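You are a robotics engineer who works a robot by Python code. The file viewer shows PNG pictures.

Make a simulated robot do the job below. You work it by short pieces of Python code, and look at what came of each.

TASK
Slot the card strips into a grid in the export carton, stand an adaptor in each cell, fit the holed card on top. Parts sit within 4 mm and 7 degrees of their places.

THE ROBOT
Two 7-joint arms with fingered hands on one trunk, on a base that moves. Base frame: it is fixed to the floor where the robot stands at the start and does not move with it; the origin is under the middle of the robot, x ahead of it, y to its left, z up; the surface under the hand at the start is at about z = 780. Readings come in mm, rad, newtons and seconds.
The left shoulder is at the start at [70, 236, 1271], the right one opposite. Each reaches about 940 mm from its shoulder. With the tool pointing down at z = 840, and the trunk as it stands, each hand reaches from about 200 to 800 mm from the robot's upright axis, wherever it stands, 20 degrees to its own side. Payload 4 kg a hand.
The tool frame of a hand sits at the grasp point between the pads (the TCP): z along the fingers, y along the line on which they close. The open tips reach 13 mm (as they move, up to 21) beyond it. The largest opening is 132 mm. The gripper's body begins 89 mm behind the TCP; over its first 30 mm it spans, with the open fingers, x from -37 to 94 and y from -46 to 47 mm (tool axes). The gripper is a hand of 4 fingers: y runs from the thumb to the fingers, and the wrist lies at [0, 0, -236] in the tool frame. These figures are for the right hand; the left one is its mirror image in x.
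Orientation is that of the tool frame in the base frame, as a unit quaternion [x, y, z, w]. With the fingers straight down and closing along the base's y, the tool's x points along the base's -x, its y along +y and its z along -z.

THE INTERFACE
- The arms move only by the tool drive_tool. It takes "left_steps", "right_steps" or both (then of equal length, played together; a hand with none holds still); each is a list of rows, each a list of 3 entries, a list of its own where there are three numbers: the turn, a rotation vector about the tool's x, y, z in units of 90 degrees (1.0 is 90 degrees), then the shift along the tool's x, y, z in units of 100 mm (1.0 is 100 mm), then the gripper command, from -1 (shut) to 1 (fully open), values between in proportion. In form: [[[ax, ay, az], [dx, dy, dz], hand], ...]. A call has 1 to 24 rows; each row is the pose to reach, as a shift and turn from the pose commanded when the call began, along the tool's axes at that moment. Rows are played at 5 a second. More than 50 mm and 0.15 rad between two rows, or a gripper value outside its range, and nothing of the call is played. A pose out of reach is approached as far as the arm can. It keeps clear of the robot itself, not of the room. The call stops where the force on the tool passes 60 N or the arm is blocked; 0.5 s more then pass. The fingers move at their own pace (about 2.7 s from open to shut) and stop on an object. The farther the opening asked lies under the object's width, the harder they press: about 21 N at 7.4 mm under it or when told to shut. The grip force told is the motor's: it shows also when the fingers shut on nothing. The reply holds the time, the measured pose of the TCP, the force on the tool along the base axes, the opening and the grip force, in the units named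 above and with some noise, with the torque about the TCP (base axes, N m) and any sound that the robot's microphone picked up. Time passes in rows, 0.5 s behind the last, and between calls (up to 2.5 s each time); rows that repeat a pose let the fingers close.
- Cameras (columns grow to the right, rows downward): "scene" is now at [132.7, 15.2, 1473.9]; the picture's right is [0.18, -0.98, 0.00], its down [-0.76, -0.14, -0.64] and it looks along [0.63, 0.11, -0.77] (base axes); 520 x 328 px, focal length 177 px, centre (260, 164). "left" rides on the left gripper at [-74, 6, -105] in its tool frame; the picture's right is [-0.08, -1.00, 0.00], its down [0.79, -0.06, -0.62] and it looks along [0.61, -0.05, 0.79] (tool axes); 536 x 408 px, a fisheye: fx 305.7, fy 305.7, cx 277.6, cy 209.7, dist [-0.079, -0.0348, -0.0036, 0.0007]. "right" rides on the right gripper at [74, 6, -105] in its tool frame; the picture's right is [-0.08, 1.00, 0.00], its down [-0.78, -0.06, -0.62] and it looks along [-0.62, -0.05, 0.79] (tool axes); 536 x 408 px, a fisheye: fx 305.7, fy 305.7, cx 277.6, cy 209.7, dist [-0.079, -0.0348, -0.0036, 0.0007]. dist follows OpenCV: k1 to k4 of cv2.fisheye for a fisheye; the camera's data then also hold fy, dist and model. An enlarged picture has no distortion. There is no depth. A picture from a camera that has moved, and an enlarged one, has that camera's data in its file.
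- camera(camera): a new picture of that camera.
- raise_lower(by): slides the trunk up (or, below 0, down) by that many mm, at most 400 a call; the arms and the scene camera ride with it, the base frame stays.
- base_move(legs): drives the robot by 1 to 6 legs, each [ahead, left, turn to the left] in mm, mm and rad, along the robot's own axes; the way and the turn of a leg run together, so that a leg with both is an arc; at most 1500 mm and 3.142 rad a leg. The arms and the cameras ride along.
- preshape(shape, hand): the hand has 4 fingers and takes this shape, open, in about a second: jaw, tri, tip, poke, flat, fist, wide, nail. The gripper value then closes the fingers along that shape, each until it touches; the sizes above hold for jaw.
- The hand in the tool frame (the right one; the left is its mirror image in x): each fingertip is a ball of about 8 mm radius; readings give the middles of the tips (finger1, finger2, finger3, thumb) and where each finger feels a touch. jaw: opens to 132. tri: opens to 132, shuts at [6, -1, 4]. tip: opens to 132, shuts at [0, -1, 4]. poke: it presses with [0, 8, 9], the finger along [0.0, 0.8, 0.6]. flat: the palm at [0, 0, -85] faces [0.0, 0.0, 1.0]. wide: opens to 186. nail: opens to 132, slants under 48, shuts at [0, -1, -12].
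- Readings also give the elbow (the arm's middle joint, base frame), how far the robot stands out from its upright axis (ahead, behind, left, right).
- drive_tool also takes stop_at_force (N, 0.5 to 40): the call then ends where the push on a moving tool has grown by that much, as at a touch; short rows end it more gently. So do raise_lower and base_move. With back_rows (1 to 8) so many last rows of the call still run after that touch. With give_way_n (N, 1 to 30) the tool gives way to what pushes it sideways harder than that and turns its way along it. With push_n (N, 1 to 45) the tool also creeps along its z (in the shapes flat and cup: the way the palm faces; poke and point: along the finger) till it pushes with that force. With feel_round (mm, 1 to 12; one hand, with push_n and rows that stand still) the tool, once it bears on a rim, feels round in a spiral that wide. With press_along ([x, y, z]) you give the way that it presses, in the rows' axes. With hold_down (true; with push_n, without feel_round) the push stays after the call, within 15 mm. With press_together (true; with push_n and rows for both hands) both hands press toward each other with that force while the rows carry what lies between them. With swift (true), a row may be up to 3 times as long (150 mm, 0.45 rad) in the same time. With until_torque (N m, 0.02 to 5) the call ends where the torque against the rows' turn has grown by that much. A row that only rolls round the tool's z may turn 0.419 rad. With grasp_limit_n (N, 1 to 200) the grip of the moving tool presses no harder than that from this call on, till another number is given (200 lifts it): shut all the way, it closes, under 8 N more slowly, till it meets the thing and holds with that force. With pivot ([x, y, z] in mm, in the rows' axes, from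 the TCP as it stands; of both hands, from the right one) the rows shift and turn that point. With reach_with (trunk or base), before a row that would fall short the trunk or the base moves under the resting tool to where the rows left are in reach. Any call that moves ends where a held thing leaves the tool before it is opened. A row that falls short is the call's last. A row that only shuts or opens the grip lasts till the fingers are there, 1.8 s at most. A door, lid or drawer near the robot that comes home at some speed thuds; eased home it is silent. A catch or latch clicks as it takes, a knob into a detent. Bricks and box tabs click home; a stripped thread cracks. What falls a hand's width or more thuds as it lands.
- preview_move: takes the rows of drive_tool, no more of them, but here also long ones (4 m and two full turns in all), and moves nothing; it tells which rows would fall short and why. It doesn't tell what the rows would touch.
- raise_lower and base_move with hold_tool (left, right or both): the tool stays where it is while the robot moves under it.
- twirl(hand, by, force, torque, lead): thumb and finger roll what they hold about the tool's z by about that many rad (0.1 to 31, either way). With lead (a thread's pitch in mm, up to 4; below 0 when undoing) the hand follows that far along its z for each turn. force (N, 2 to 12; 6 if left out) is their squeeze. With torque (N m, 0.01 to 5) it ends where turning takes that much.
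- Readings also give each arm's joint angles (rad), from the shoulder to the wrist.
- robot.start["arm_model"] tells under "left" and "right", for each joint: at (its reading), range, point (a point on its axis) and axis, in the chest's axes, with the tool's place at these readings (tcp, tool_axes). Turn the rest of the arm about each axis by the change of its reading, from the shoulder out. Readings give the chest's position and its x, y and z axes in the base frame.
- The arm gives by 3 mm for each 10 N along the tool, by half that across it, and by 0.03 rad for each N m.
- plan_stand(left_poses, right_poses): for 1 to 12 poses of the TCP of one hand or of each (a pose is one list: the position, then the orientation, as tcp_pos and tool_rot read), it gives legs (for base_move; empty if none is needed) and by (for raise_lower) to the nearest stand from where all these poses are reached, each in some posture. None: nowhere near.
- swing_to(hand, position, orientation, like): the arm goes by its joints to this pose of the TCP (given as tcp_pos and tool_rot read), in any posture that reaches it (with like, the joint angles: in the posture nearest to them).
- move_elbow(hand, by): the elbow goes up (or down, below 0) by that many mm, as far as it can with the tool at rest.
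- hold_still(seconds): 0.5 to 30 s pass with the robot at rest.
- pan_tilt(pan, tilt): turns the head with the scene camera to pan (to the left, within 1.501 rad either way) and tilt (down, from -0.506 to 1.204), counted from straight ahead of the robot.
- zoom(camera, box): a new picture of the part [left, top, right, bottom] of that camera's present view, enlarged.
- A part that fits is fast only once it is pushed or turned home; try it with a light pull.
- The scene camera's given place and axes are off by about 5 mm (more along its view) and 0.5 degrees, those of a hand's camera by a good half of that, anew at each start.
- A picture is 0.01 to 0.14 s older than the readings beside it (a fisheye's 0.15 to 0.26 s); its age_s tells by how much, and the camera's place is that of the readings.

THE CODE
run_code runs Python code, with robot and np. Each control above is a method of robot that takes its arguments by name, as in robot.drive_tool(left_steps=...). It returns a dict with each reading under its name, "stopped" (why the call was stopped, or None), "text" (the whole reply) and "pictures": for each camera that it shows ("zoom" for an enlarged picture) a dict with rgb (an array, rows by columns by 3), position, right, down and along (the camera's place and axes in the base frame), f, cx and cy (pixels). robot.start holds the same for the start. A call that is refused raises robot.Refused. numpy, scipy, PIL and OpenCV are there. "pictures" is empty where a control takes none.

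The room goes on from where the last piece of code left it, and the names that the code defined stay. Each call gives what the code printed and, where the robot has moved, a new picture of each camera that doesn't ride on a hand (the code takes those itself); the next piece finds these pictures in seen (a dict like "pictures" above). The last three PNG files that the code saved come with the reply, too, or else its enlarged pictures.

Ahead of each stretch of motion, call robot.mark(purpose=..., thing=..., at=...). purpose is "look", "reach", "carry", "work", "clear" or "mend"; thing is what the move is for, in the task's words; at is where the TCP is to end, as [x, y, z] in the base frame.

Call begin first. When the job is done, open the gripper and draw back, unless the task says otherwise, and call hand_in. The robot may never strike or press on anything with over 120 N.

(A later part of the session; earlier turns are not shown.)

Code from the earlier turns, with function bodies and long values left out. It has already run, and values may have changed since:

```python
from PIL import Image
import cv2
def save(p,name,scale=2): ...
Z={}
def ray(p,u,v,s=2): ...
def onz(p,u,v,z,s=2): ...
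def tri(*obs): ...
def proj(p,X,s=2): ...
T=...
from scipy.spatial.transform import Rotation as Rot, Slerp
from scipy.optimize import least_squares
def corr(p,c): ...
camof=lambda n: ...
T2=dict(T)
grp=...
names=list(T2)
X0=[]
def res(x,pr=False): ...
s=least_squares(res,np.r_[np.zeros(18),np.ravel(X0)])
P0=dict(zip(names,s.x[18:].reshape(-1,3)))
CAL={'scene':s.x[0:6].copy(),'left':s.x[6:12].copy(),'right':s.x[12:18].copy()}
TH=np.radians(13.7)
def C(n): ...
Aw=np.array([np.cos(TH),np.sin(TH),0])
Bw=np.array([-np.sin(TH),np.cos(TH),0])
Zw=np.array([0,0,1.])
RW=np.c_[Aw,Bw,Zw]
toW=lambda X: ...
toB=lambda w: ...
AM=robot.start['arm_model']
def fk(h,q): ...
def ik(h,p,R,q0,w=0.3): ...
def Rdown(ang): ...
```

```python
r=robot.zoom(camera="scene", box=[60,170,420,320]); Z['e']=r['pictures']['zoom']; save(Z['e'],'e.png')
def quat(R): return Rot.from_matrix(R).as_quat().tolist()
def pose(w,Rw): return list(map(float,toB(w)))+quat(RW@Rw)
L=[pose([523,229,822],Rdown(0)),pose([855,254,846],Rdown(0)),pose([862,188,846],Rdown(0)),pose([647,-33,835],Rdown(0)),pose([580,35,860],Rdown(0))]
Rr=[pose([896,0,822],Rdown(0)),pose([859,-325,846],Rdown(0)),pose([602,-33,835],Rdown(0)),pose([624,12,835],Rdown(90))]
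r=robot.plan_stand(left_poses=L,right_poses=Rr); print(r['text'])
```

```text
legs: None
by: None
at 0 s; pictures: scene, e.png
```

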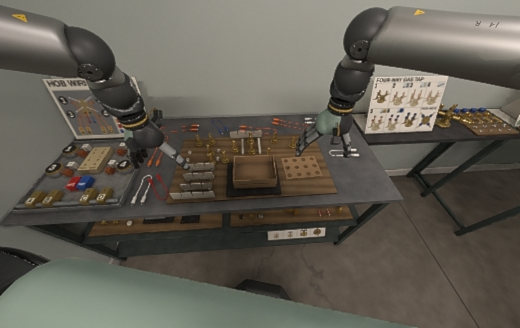

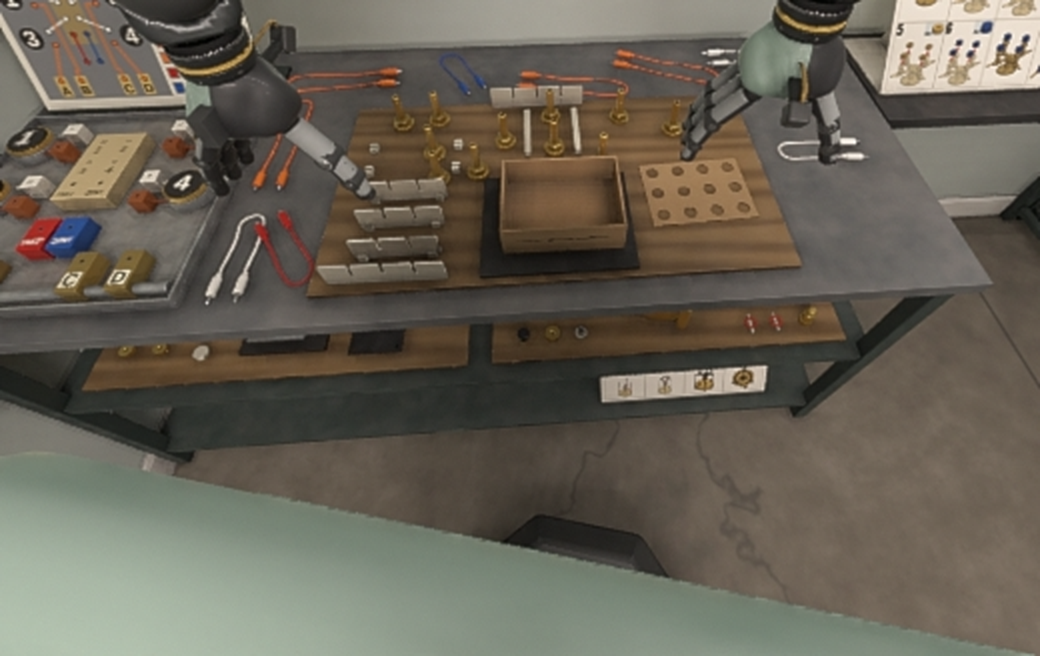

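```python
for k,(u,v,z) in {'legR':(797,416,0),'legL':(185,461,0),'table FR':(990,285,780),'table F':(300,328,780),'base1':(538,515,200),'base2':(640,533,200),'base1b':(538,515,300),'base1c':(538,515,100),'shelf':(480,385,450),'shelf2':(858,357,450),'low':(480,432,120)}.items():
    X=onz(C('e'),u,v,z);print(k,X,toW(X))
for nm,l,rr in [('L0',L[:1],None),('L',L,None),('R0',None,Rr[:1]),('R1',None,Rr[1:2]),('R',None,Rr),('L123',L[1:3],None),('Lcart',L[3:],None)]:
    kw={}
    if l: kw['left_poses']=l
    if rr: kw['right_poses']=rr
    print(nm,robot.plan_stand(**kw)['text'].replace('\n',' '))
```

```text
legR [ 628.62 -519.37    0.  ] [ 487.73 -653.48    0.  ]
legL [ 248.09 1037.41    0.  ] [486.74 949.14   0.  ]
table FR [ 608.8  -543.11  780.  ] [ 462.85 -671.84  780.  ]
table F [366.26 443.73 780.  ] [460.93 344.36 780.  ]
base1 [266.75 109.27 200.  ] [285.04  42.99 200.  ]
base2 [ 271.87 -104.09  200.  ] [ 239.48 -165.51  200.  ]
base1b [256.35 101.78 300.  ] [273.16  38.17 300.  ]
base1c [277.15 116.77 100.  ] [296.92  47.81 100.  ]
shelf [429.8 248.  450. ] [476.31 139.15 450.  ]
shelf2 [ 614.73 -489.44  450.  ] [ 481.32 -621.11  450.  ]
low [417.6  291.49 120.  ] [474.75 184.3  120.  ]
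L0 legs: [] by: 0.0
L legs: [[150.0, 0.0, 0.0], [0.0, 0.0, -0.524]] by: 0.0
R0 legs: [[150.0, 75.0, 0.0], [0.0, 0.0, 1.047]] by: 0.0
R1 legs: [[150.0, 0.0, 0.0], [0.0, 0.0, 1.047]] by: 0.0
R legs: [[150.0, 75.0, 0.0], [0.0, 0.0, 1.047]] by: 0.0
L123 legs: [[150.0, 75.0, 0.0], [0.0, 0.0, -0.262]] by: 0.0
Lcart legs: [[75.0, 0.0, 0.0]] by: 0.0
at 0 s; pictures: scene
```

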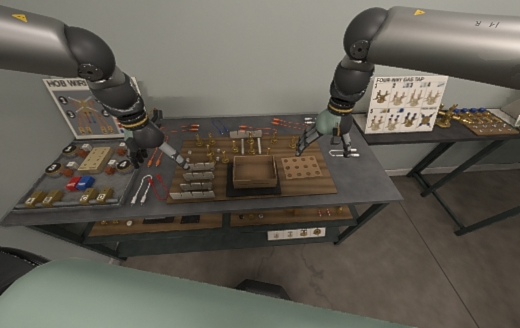

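```python
def toChest(w,Rw,base,hd,cz=1270):
    Rc=Rot.from_euler('z',hd).as_matrix()
    return Rc.T@(toB(w)-np.array([base[0],base[1],cz])),Rc.T@RW@Rw
def Rx(d): return Rot.from_euler('x',d,degrees=True).as_matrix()
def Ry(d): return Rot.from_euler('y',d,degrees=True).as_matrix()
def Rz(d): return Rot.from_euler('z',d,degrees=True).as_matrix()
qn={'right':np.array([1.5,0.4,-1.8,1.6,-1.0,0.2,1.2]),'left':np.array([1.5,0.4,-1.8,1.6,-1.0,0.2,1.2])}
print(fk('left',qn['left'])[0],fk('left',qn['left'])[1],fk('right',qn['right'])[0],fk('right',qn['right'])[1])
def test(base,hd,lst,cz=1270):
    for nm,h,w,Rw in lst:
        p,R=toChest(w,Rw,base,hd,cz); best=None
        for q7 in [-2,0,2]:
            q0=qn[h].copy();q0[6]=q7
            q,e=ik(h,p,R,q0); c=e*10+np.linalg.norm(q[:6]-q0[:6])
            if best is None or c<best[0]: best=(c,q,e)
        print(nm,h,best[1],round(best[2],1),fk(h,best[1])[2][3].round())
lst=[('long1','left',[523,229,828],Rdown(0)),('long1 hi','left',[523,229,920],Rdown(0)),('long2','left',[896,10,828],Rdown(0)),('long2 hi','left',[896,10,900],Rdown(0)),
('cart','left',[647,-33,841],Rdown(0)),('cart','left',[602,-33,841],Rdown(0)),('ad5','left',[862,188,850],Rdown(0)),
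('ins','right',[624,12,840],Rdown(90)),('ins','right',[624,-78,840],Rdown(90)),
('ad10','right',[850,-153,850],Rdown(90)),('ad12','right',[859,-325,850],Rdown(90)),('ad10t','right',[850,-153,850],Ry(-15)@Rdown(90)),('ad12t','right',[859,-325,850],Ry(-15)@Rdown(90)),
('hoA','left',[600,0,1000],Rx(-90)@Rdown(0)),('hoA','right',[600,0,1000],Rx(90)@Rdown(0)),
('hoB','left',[600,0,1000],Rx(-90)@Rdown(-90)),('hoB','right',[600,0,1000],Rx(90)@Rdown(90)),
('hoC','left',[600,0,1000],Rx(-90)@Rdown(-45)),('hoC','right',[600,0,1000],Rx(90)@Rdown(45))]
test([160,0],0,lst)
```

```text
[ 492.2   -15.69 -392.13] [[ 0.99  0.01 -0.13]
 [-0.04 -0.92 -0.38]
 [-0.13  0.38 -0.92]] [ 492.13   14.16 -391.97] [[-0.99  0.01 -0.13]
 [-0.04  0.92  0.38]
 [ 0.13  0.38 -0.91]]
long1 left [ 1.43  1.38 -1.96  2.33 -1.19 -0.37  2.69] 0.0 [157. 570. -24.]
long1 hi left [ 1.88  1.44 -2.08  2.46 -1.42 -0.11  2.81] 7.2 [140. 575.   9.]
long2 left [ 1.46  0.01 -2.52  0.37 -0.98  0.79  2.48] 0.0 [408. 218. -63.]
long2 hi left [ 1.63  0.09 -2.38  0.57 -1.12  0.69  2.43] 0.0 [414. 244.   0.]
cart left [ 1.93  0.22 -2.51  1.85 -0.67  0.14 -2.95] 0.0 [396. 291.  98.]
cart left [ 1.79  0.36 -2.26  1.96 -0.93 -0.02 -2.95] 0.0 [396. 333.  55.]
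ad5 left [ 1.55  0.63 -1.98  0.95 -1.21  0.23  2.18] 0.0 [363. 416. -18.]
ins right [ 1.64 -0.35 -2.09  1.25 -1.07  0.23  1.4 ] 0.0 [383. -91.   6.]
ins right [ 1.65 -0.1  -2.07  1.47 -1.07  0.13  1.34] 0.0 [ 409. -174.   13.]
ad10 right [ 1.53 -0.35 -2.52  0.46 -0.88  0.74  0.91] 38.1 [ 384. -100.  -37.]
ad12 right [ 1.49 -0.15 -2.52  0.35 -0.94  0.78  0.6 ] 35.2 [ 403. -167.  -52.]
ad10t right [ 1.45 -0.28 -2.04  0.46 -1.04  0.18  0.63] 0.0 [ 388. -113.  -51.]
ad12t right [ 1.47  0.04 -1.98  0.55 -1.01  0.2   0.41] 0.0 [ 411. -220.  -46.]
hoA left [ 0.99  1.35 -1.8   2.02  0.3   0.72  2.56] 0.0 [150. 567. -63.]
hoA right [ 0.85  0.54 -1.3   1.67 -0.44  0.62  2.36] 0.0 [ 307. -389. -200.]
hoB left [ 1.08  1.34 -1.91  2.02  0.33  0.71  1.  ] 0.0 [155. 566. -59.]
hoB right [ 0.79  0.52 -1.21  1.66 -0.54  0.6   0.73] 0.0 [ 299. -384. -214.]
hoC left [ 1.03  1.35 -1.86  2.02  0.31  0.72  1.78] 0.0 [153. 566. -61.]
hoC right [ 0.96  0.56 -1.48  1.68 -0.25  0.64  1.67] 0.0 [ 322. -395. -176.]
at 0 s; pictures: none, as the robot has not moved
```

```python
r=robot.zoom(camera="left", box=[280,70,440,230]); Z['l3']=r['pictures']['zoom']; save(Z['l3'],'l3.png')
r=robot.zoom(camera="scene", box=[200,205,360,305]); Z['f']=r['pictures']['zoom']; save(Z['f'],'f.png')
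print(tri((C('e'),538,515),(C('l1'),703,856)),tri((C('e'),640,533),(C('l1'),963,875)))
```

```text
(array([268.91, 108.7 , 191.25]), [1.8, 1.8]) (array([ 272.37, -104.52,  189.3 ]), [0.9, 0.9])
at 0 s; pictures: l3.png, f.png
```

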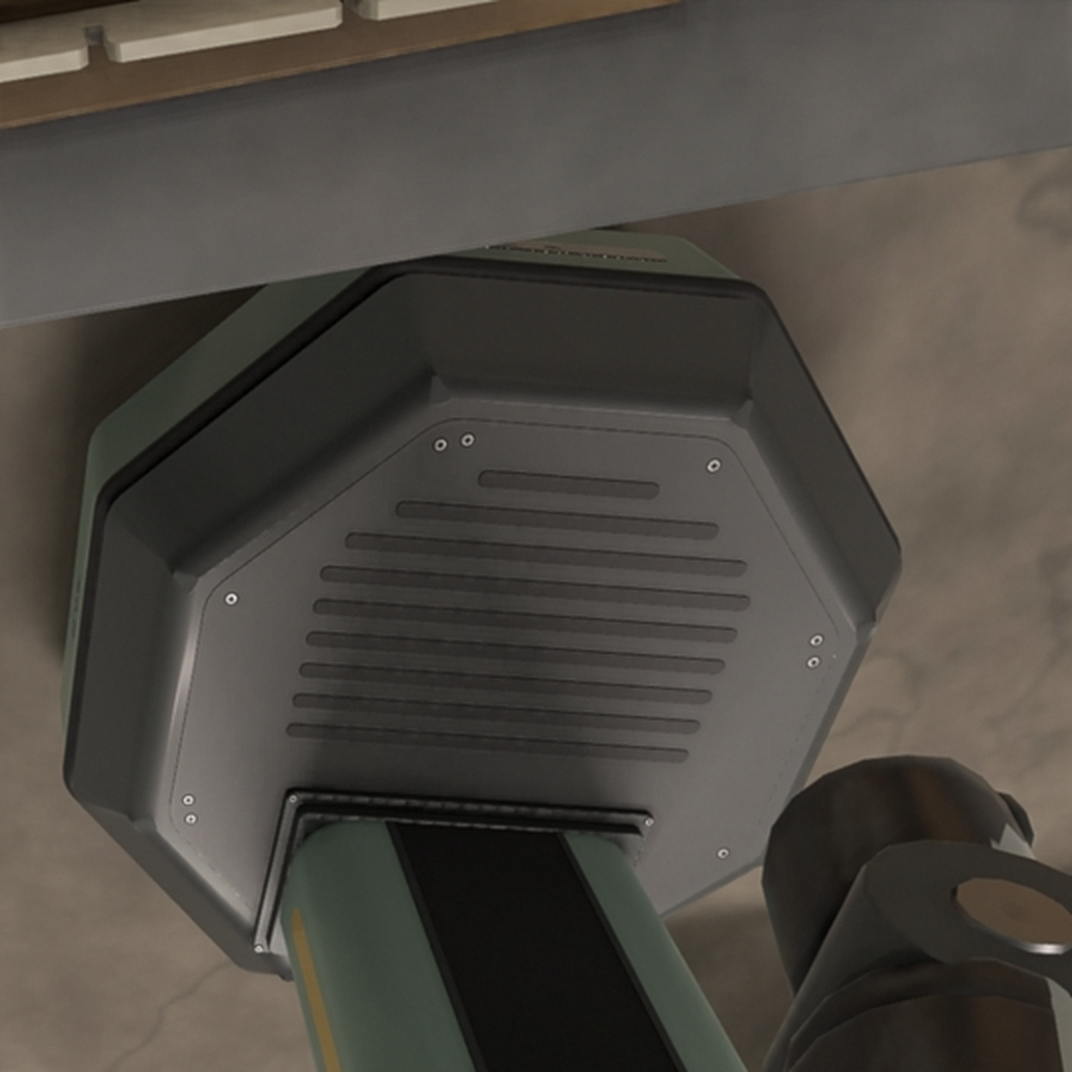

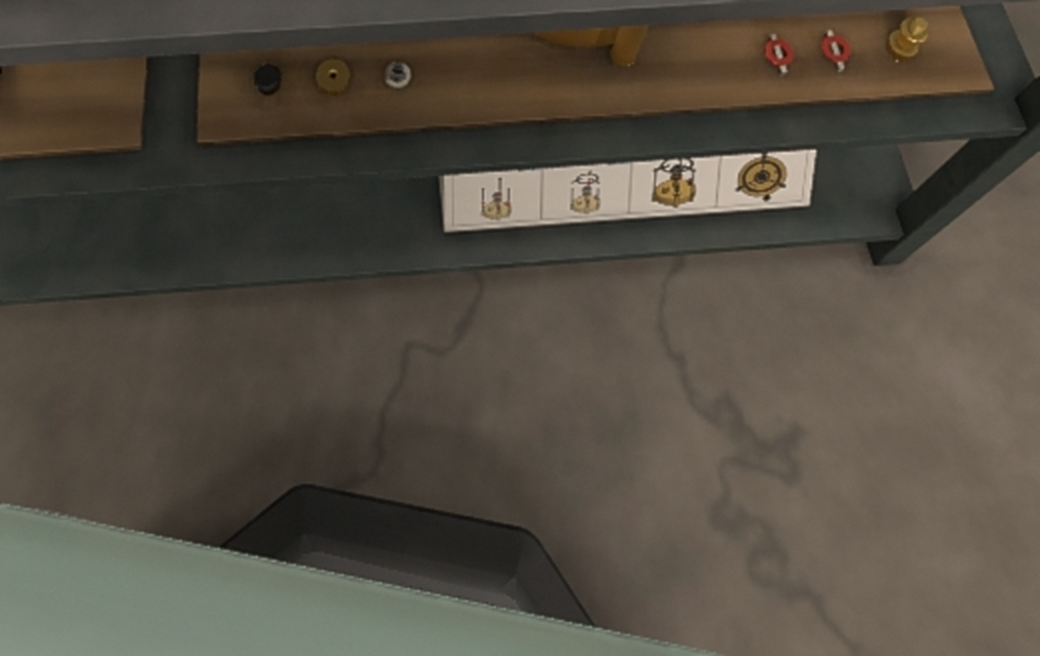

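```python
ST={}; CMD={}; GR={'left':1.0,'right':1.0}; LOG=[]
def upd(r):
    for k,v in r.items():
        if k not in('pictures','text'): ST[k]=v
    return r
upd(robot.start)
def meas(h): return toW(ST[h+'_tcp_pos']), RW.T@Rot.from_quat(ST[h+'_tool_rot']).as_matrix()
def sync(h): CMD[h]=meas(h)
def gw(w): return float(np.clip(2*w/132-1,-1,1))
def mark(p,t,w): robot.mark(purpose=p,thing=t,at=[float(round(x,1)) for x in toB(w)])
def show(h):
    p,R=meas(h); s=f"{h} W{p} "
    if h in CMD: s+=f"err{p-CMD[h][0]} rot{np.degrees(Rot.from_matrix(R@CMD[h][1].T).as_rotvec())} "
    print(s+f"F{toW(ST[h+'_wrist_force'])} open {ST[h+'_opening']} gf {ST[h+'_gripper_force']} q{np.array(ST[h+'_joint angles'])} stop={ST['stopped']} t={ST['clock']}")
def plan(h,wps,start=None,vmax=42,wmax=0.13,acc=14,v0=8,v1=6,blend=25):
    """wps: list of (pos,R or None,grip or None[,vmax]); rounded corners, eased speed; one entry per row"""
    p0,R0=start if start else CMD[h]; P=[np.array(p0,float)];Rs=[R0];G=[GR[h]];V=[vmax]
    for w in wps:
        P.append(np.array(w[0],float));Rs.append(Rs[-1] if w[1] is None else w[1]);G.append(G[-1] if w[2] is None else w[2]);V.append(w[3] if len(w)>3 else vmax)
    n=len(P)-1
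    ang=[np.linalg.norm(Rot.from_matrix(Rs[i+1]@Rs[i].T).as_rotvec()) for i in range(n)]
    Ls=[max(np.linalg.norm(P[i+1]-P[i]),ang[i]*vmax/wmax,1e-3) for i in range(n)]
    S=np.r_[0,np.cumsum(Ls)]; sl=Slerp(S,Rot.from_matrix(np.array(Rs))); P=np.array(P)
    lin=lambda s: np.array([np.interp(s,S,P[:,k]) for k in range(3)])
    def pos(s):
        for i in range(1,n):
            b=min(blend,Ls[i-1]/2,Ls[i]/2)
            if abs(s-S[i])<b:
                t=(s-S[i]+b)/(2*b); return (1-t)**2*lin(S[i]-b)+2*t*(1-t)*P[i]+t*t*lin(S[i]+b)
        return lin(s)
    ss=np.linspace(0,S[-1],400); v=np.array([V[min(np.searchsorted(S,s,side='right'),n)] for s in ss],float); v[0]=min(v[0],v0); v[-1]=min(v[-1],v1); ds=ss[1]
    for i in range(1,400): v[i]=min(v[i],np.sqrt(v[i-1]**2+2*acc*ds))
    for i in range(398,-1,-1): v[i]=min(v[i],np.sqrt(v[i+1]**2+2*acc*ds))
    t=np.r_[0,np.cumsum(ds/((v[1:]+v[:-1])/2))]; N=int(np.ceil(t[-1]))
    out=[]
    for k in range(1,N+1):
        s=min(np.interp(k*t[-1]/N,t,ss),S[-1]); i=min(np.searchsorted(S,s-1e-6),n)
        out.append((pos(s),sl(s).as_matrix(),G[max(i,1)]))
    return out
def rows_of(h,seq):
    p0,R0=CMD[h]
    return [[(Rot.from_matrix(R0.T@R).as_rotvec()/(np.pi/2)).tolist(),(R0.T@(p-p0)/100).tolist(),float(g)] for p,R,g in seq]
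def play(quiet=False,**kw):
    seqs={h:kw.pop(h) for h in ['left','right'] if h in kw}
    N=max(len(s) for s in seqs.values())
    seqs={h:list(s)+[s[-1]]*(N-len(s)) for h,s in seqs.items()}
    nc=int(np.ceil(N/24)); b=np.linspace(0,N,nc+1).round().astype(int)
    for i in range(nc):
        r=upd(robot.drive_tool(**{h+'_steps':rows_of(h,s[b[i]:b[i+1]]) for h,s in seqs.items()},**kw)); LOG.append(r['text'])
        for h,s in seqs.items():
            CMD[h]=s[b[i+1]-1][:2]; GR[h]=s[b[i+1]-1][2]
        if r['stopped']:
            for h in seqs: sync(h)
            print('STOPPED',r['stopped']); break
    if not quiet:
        for h in seqs: show(h)
    for l in r['text'].split('\n'):
        if any(w in l.lower() for w in ['sound','short','heard','touch']): print('  |',l)
    return r
def go(h,wps,pk={},**kw): return play(**{h:plan(h,wps,**pk)},**kw)
def still(h,g,n=1): return [(CMD[h][0],CMD[h][1],g)]*n
def preview(h,seq):
    idx=np.unique(np.linspace(0,len(seq)-1,min(24,len(seq))).round().astype(int))
    print(robot.preview_move(**{h+'_steps':rows_of(h,[seq[i] for i in idx])})['text'])
mark('reach','card strips',[523,229,930])
r=upd(robot.base_move(legs=[[187.5,-40,0.156]])); print(r['text'])
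print(toW(list(ST['robot x, y, heading'][:2])+[0]))
```

```text
clock: 2.4
left_tcp_pos: [554.8, 398.9, 1048.3]
left_tool_rot: [-0.077, 0.997, -0.001, 0.0]
left_wrist_force: [0.3, 0.6, -0.6]
left_ft_torque: [-0.01, 0.02, -0.01]
left_opening: 131.9
left_gripper_force: 0.2
left_shape: jaw
left_fingertips: [[-23.0, 73.9, 5.6], [-0.7, 74.6, 4.8], [23.1, 73.8, 4.8], [-0.8, -75.8, 3.9]]
left_joint angles: [-0.379, 2.306, 0.276, 2.169, -0.998, 0.433, -2.166]
left_elbow: [299.2, 487.7, 1481.1]
right_tcp_pos: [748.6, -59.5, 1065.7]
right_tool_rot: [-0.078, 0.997, -0.001, -0.002]
right_wrist_force: [0.5, 0.0, -0.5]
right_ft_torque: [0.03, -0.03, -0.04]
right_opening: 131.8
right_gripper_force: 0.0
right_shape: jaw
right_fingertips: [[22.4, 73.8, 5.1], [-0.1, 73.9, 4.5], [-23.0, 73.8, 5.3], [0.2, -74.9, 3.8]]
right_joint angles: [1.984, 0.429, -1.833, 1.642, -1.463, 0.365, 1.185]
right_elbow: [615.9, -317.5, 1396.0]
trunk travel left (down, up): [-750.0, 190.0]
robot x, y, heading: [192.9, -25.4, 0.159]
stands out: [598.0, 288.0, 573.0, 425.0]
chest position: [194.6, -24.0, 1269.8]
chest axes: [[0.9881, 0.1541, -0.0038], [-0.1541, 0.9881, -0.0008], [0.0036, 0.0014, 1.0]]
head pan, tilt: [0.176, 0.878]
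[181.4  -70.36   0.  ]
at 2 s; pictures: scene
```

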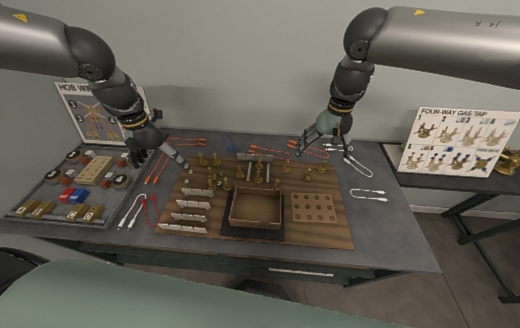

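```python
sync('left');sync('right')
def zm(n,c,b,sv=True):
    r=robot.zoom(camera=c, box=[float(x) for x in b]); p=r['pictures']['zoom']; p['cam']=c; Z[n]=p
    if sv: save(p,f'{n}.png')
    return p
def cam(n,c,sv=True):
    r=robot.camera(camera=c); p=r['pictures'][c]; p['cam']=c; Z[n]=p
    if sv: save(p,f'{n}.png')
    return p
camof=lambda n: Z[n].get('cam') or ('left' if n[0]=='l' else 'right' if n[0]=='r' else 'scene')
def zat(n,c,ws,m=4,sv=True):
    """zoom on work-frame points"""
    p=robot.camera(camera=c)['pictures'][c]; uv=proj(corr(p,CAL[c]),[toB(w) for w in ws],1)
    H,W=p['rgb'].shape[:2]; lo=uv.min(0)-m; hi=uv.max(0)+m
    return zm(n,c,[max(0,lo[0]),max(0,lo[1]),min(W,hi[0]),min(H,hi[1])],sv)
zat('s10','scene',[[520,320,835],[520,140,789],[680,140,835],[680,290,835]])
zat('s11','scene',[[550,65,797],[550,-130,797],[700,65,854],[700,-130,854]])
cam('l10','left')
```

```text
at 2 s; pictures: s10.png, s11.png, l10.png
```

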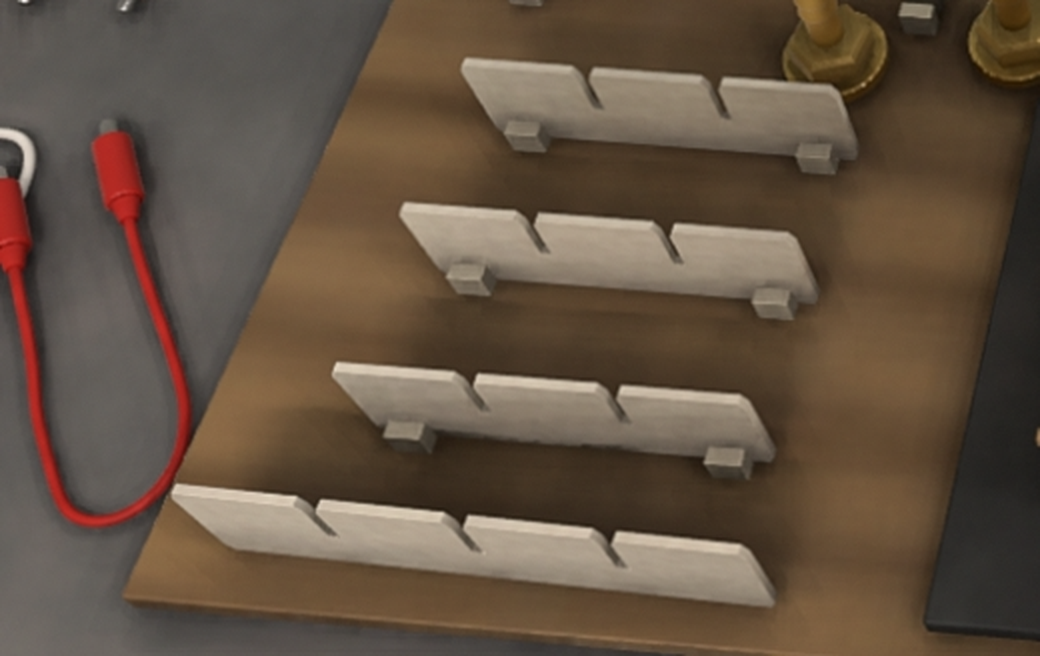

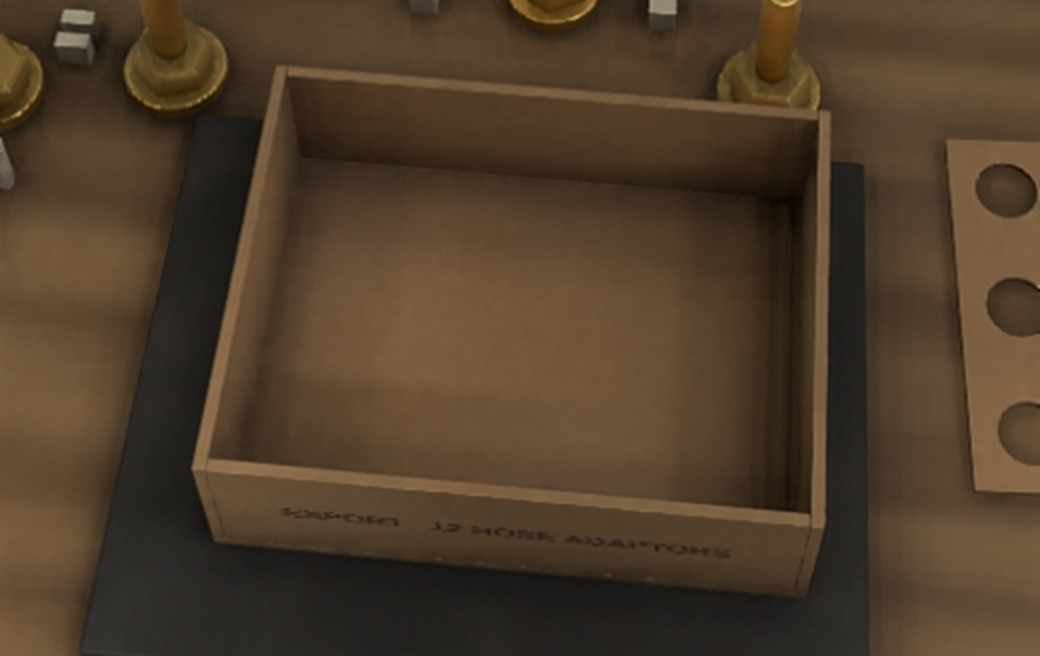

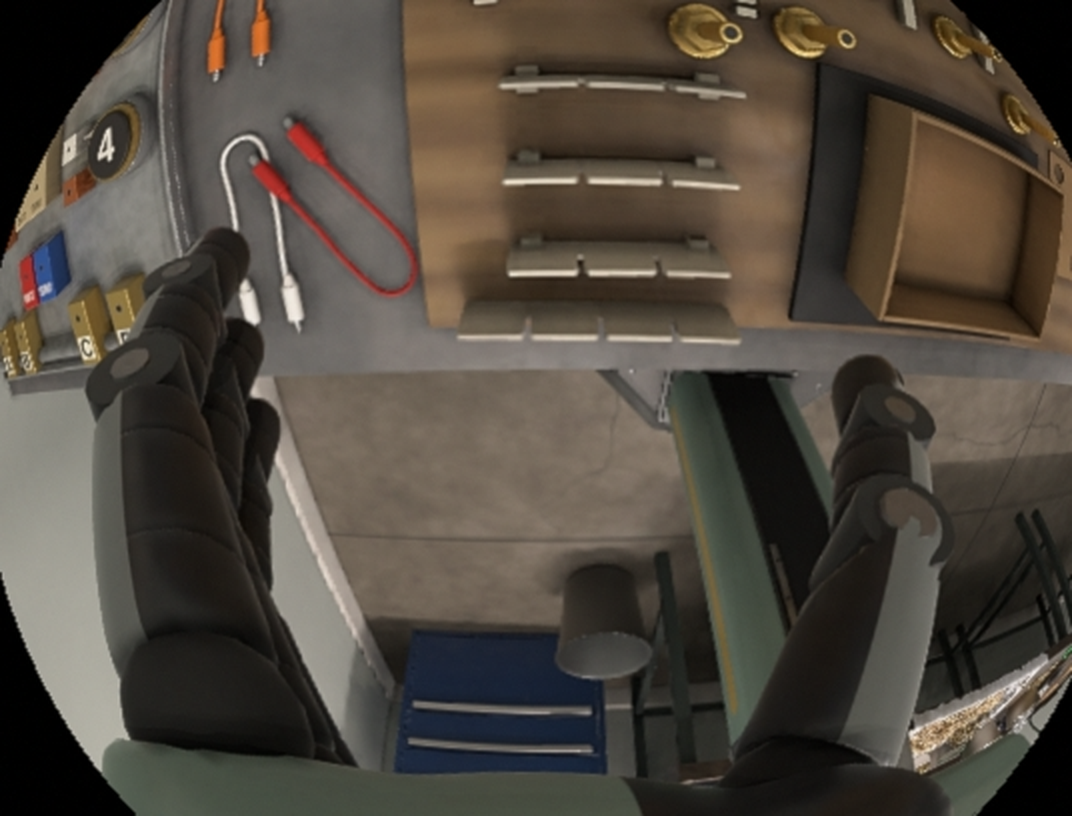

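```python
from scipy.ndimage import map_coordinates, gaussian_filter
PR={}; PRI={}
def par(n,v,sd): PR[n]=np.array(v,float).copy(); PRI[n]=(np.array(v,float).copy(),np.broadcast_to(np.array(sd,float),np.shape(v)).copy())
par('scene',np.zeros(6),[4,4,6,.4,.4,.4]);par('left',np.zeros(6),[2,2,3,.25,.25,.25]);par('right',np.zeros(6),[2,2,3,.25,.25,.25])
for c in CAL: PR[c]=CAL[c].copy()
par('stand0',np.zeros(3),[2,2,.2])
par('zb',[789.],[5]); par('sd',[45,4,45,4.6,2,175,130.],[3,1,1,1,1,3,3]) # H,t,pitch,slot w,chamfer,Llong,Lshort
par('cd',[186,141,5,797,802,854.],[3,3,1,4,4,4]) # outer b, outer a, wall, mat z, floor z, rim z
par('carton',[624.5,-33,0],[10,10,3])
for n,a,b,y in [('long1',524,229,-1),('sh1',567,220,0),('sh2',622.5,220,0),('sh3',677.5,220,0),('long2',897,1.5,0)]: par(n,[a,b,y,0],[10,10,3,.3 if n[0]=='l' else 1.])
def camW(n,P=None):
    P=P or PR; p=Z[n]; q=corr(p,P[camof(n)])
    if 'pg' in p and p['pg'] in P: q=corr(q,P[p['pg']])
    for k in['position','right','down','along']: q[k]=toW(q[k])
    if p.get('st0'):
        d=P['stand0'];R=Rz(d[2]);c=np.array([600,0,0.])
        q['position']=R@(q['position']-c)+c+[d[0],d[1],0]
        for k in['right','down','along']: q[k]=R@q[k]
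    return q
for n in Z:
    if n not in('s10','s11','l10'): Z[n]['st0']=True
def strip_outline(P,long):
    H,t,pit,w,c,LL,LS=P['sd'];L=(LL if long else LS)/2; ss=[-pit,0,pit] if long else [-pit/2,pit/2]
    o=[(-L+c,0),(L-c,0),(L,c),(L,H-c),(L-c,H)]
    for s in ss[::-1]: o+=[(s+w/2+c,H),(s+w/2,H-c),(s+w/2,H/2),(s-w/2,H/2),(s-w/2,H-c),(s-w/2-c,H)]
    o+=[(-L+c,H),(-L,H-c),(-L,c)]; return np.array(o)
def strip_edges(P,long,o,R,cpos):
    """local axes: x normal, y along, z from plain edge to slotted edge; o = middle of plain edge"""
    O=strip_outline(P,long);t=P['sd'][1];H=P['sd'][0]; cl=R.T@(cpos-o); sg=1 if cl[0]>0 else -1; E=[];V=[]
    for i in range(len(O)):
        a,b=O[i],O[(i+1)%len(O)]; d=b-a; nrm=np.array([d[1],-d[0]])
        outer=abs(a[1]-b[1])<1e-6 and (a[1]<1e-6 or a[1]>H-1e-6) or abs(a[0])>O[:,0].max()-1e-6
        facing=nrm@(cl[1:]-a)>0; big=i not in(1,3) and np.linalg.norm(d)>8
        for s in(-1,1):
            E.append([[s*t/2,a[0],a[1]],[s*t/2,b[0],b[1]]])
            V.append(big and ((s==sg and (abs(cl[0])>25 or (facing and outer))) or (facing and outer)))
    return np.array(E)@R.T+o,np.array(V)
def standing(n,z='zb'):
    def f(P,cpos):
        a,b,y,tl=P[n]; zz=P['zb'][0] if z=='zb' else P['cd'][4]
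        return strip_edges(P,n[0]=='l',np.array([a,b,zz]),Rz(y)@Ry(tl),cpos)
    return f
def carton(P,cpos):
    Wb,Wa,w,zm_,zf,zr=P['cd'];a,b,y=P['carton'];R=Rz(y);o=np.array([a,b,0]);cl=R.T@(cpos-o);E=[];V=[]
    sq=np.array([[-1,-1],[1,-1],[1,1],[-1,1]]);no=np.array([[0,-1],[1,0],[0,1],[-1,0]])
    O=sq*[Wa/2,Wb/2];I=sq*[Wa/2-w,Wb/2-w];vis=[no[i]@(cl[:2]-O[i])>10 for i in range(4)]
    for i in range(4):
        j=(i+1)%4
        E+=[[[*O[i],zr],[*O[j],zr]],[[*I[i],zr],[*I[j],zr]],[[*O[i],zm_],[*O[j],zm_]],[[*O[i],zm_],[*O[i],zr]],[[*I[i],zf],[*I[j],zf]]]
        V+=[True,True,vis[i],vis[i]!=vis[i-1],FLOOR and no[i]@(cl[:2]-O[i])<-150]
    return np.array(E)@R.T+o,np.array(V)
FLOOR=True
OBJ={n:standing(n) for n in['long1','long2','sh1','sh2','sh3']};OBJ['carton']=carton
def gimg(n):
    p=Z[n]
    if 'g' not in p: p['g']=np.stack([gaussian_filter(np.sqrt(p['rgb'][...,k].astype(float))*16,0.7) for k in range(3)])
    return p['g']
def find(n,f,win,step=4.,thr=1.2,mask=None):
    q=camW(n);E,V=f(PR,q['position']);g=gimg(n);Hh,Ww=g.shape[1:];out=[]
    for i in np.where(V)[0]:
        L=np.linalg.norm(E[i,1]-E[i,0]);m=max(2,int(L/step))
        for t in (np.arange(m)+.5)/m*.9+.05:
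            X=E[i,0]+t*(E[i,1]-E[i,0])
            if (X-q['position'])@q['along']<20: continue
            uv=proj(q,[X,X+(E[i,1]-E[i,0])/L],1);d=uv[1]-uv[0]
            pxmm=q['f']/((X-q['position'])@q['along'])
            if np.linalg.norm(d)<.3*pxmm: continue
            d/=np.linalg.norm(d);nn=np.array([-d[1],d[0]]);w=max(win*pxmm,1.5)
            if not(3<uv[0,0]<Ww-3 and 3<uv[0,1]<Hh-3): continue
            if mask is not None and mask(X,uv[0]*2): continue
            s=np.arange(-w-1,w+1.01,.25);pts=uv[0]+s[:,None,None]*nn+np.arange(-2,3)[None,:,None]*d-.5
            pr=np.stack([map_coordinates(g[k],[pts[...,1],pts[...,0]],order=1,mode='nearest').mean(1) for k in range(3)])
            gr=np.sqrt((gaussian_filter(np.gradient(pr,.25,axis=1),(0,2))**2).mean(0))
            pk=[k for k in range(2,len(s)-2) if gr[k]>=gr[k-1] and gr[k]>gr[k+1] and gr[k]>thr and abs(s[k])<=w]
            if not pk: continue
            k=max(pk,key=lambda k:np.sqrt(gr[k])*np.exp(-.5*(s[k]/(.7*w))**2))
            ds=.125*(gr[k-1]-gr[k+1])/(gr[k-1]-2*gr[k]+gr[k+1])
            out.append((i,t,*(uv[0]+nn*(s[k]+ds)),*nn))
    return np.array(out).reshape(-1,6)
EOBS={}; POBS=[]  # (pic,obj)->samples ; (pic,func,u,v)
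def solve(free,keys=None,pobs=None,pr=True):
    keys=list(EOBS) if keys is None else keys; pobs=POBS if pobs is None else pobs
    sz=[PR[k].size for k in free];ix=np.r_[0,np.cumsum(sz)]
    def unpack(x):
        P=dict(PR)
        for i,k in enumerate(free): P[k]=x[ix[i]:ix[i+1]]
        return P
    def rs(x,det=False):
        P=unpack(x);r=[(P[k]-PRI[k][0])/PRI[k][1] for k in free];Q={};D={}
        for n,o in keys:
            S=EOBS[n,o]
            if not len(S): continue
            if n not in Q: Q[n]=camW(n,P)
            E,_=OBJ[o](P,Q[n]['position']);i=S[:,0].astype(int);X=E[i,0]+S[:,1:2]*(E[i,1]-E[i,0])
            e=((proj(Q[n],X,1)-S[:,2:4])*S[:,4:6]).sum(1);D[n,o]=e
            e=e/.6; r.append(np.sign(e)*np.sqrt(2*np.log1p(e*e/2))*.5)
        for n,f,u,v in pobs:
            if n not in Q: Q[n]=camW(n,P)
            e=proj(Q[n],f(P))[0]-[u,v]; r.append(e/2); D[n,(u,v)]=e
        return D if det else np.concatenate(r)
    s=least_squares(rs,np.concatenate([PR[k] for k in free]),x_scale=np.concatenate([np.minimum(PRI[k][1],1) for k in free]),max_nfev=25)
    PR.update({k:v.copy() for k,v in unpack(s.x).items()})
    if pr:
        sd=np.sqrt(np.diag(np.linalg.inv(s.jac.T@s.jac)))
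        for i,k in enumerate(free):
            if not k.startswith('pg'): print(k,PR[k],'+-',sd[ix[i]:ix[i+1]])
        print('; '.join(f"{k[0]}/{k[1]} {len(e)} {np.median(np.abs(e)):.2f}" for k,e in rs(s.x,True).items() if isinstance(k[1],str) or np.abs(e).max()>3))
MASK={}
def track(pairs,free,wins=(2.5,1.5,1.0),extra=[],pobs=None):
    for w in wins:
        for n,o in pairs: EOBS[n,o]=find(n,OBJ[o],w,mask=MASK.get((n,o)) or MASK.get(n))
        solve(free,list(pairs)+list(extra),pobs,pr=(w==wins[-1]))
def overlay(n,objs,name=None,pts=[],sc=2):
    q=camW(n);im=np.array(Image.fromarray(Z[n]['rgb']).resize((Z[n]['rgb'].shape[1]*sc,Z[n]['rgb'].shape[0]*sc),Image.LANCZOS))
    for o in objs:
        E,V=OBJ[o](PR,q['position'])
        for e in E[V]:
            X=e[0]+np.linspace(0,1,max(3,int(np.linalg.norm(e[1]-e[0])/2.5)))[:,None]*(e[1]-e[0]);X=X[(X-q['position'])@q['along']>10]
            for u in proj(q,X,sc):
                if abs(u).max()<5000: cv2.circle(im,tuple(((u-.5)*16).round().astype(int).tolist()),16,(0,255,255),-1,cv2.LINE_AA,4)
    for X in pts:
        u=proj(q,X,sc)[0]; cv2.drawMarker(im,tuple((u-.5).round().astype(int).tolist()),(255,0,0),cv2.MARKER_CROSS,10,1)
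    Image.fromarray(im).save((name or n+'_o')+'.png')
zat('l11','left',[[520,320,835],[520,140,789],[680,140,835],[680,290,835]],sv=False)
zat('l12','left',[[550,65,797],[550,-130,797],[700,65,854],[700,-130,854]],sv=False)
zat('s12','scene',[[900,95,835],[900,-90,835],[760,90,789],[760,-90,789]],sv=False)
zat('r12','right',[[900,95,835],[900,-90,835],[760,90,789],[760,-90,789]],sv=False)
overlay('l11',['long1','sh1','sh2','sh3']);overlay('s11',['carton']);overlay('r12',['long2'])
```

```text
at 2 s; pictures: l11_o.png, s11_o.png, r12_o.png
```

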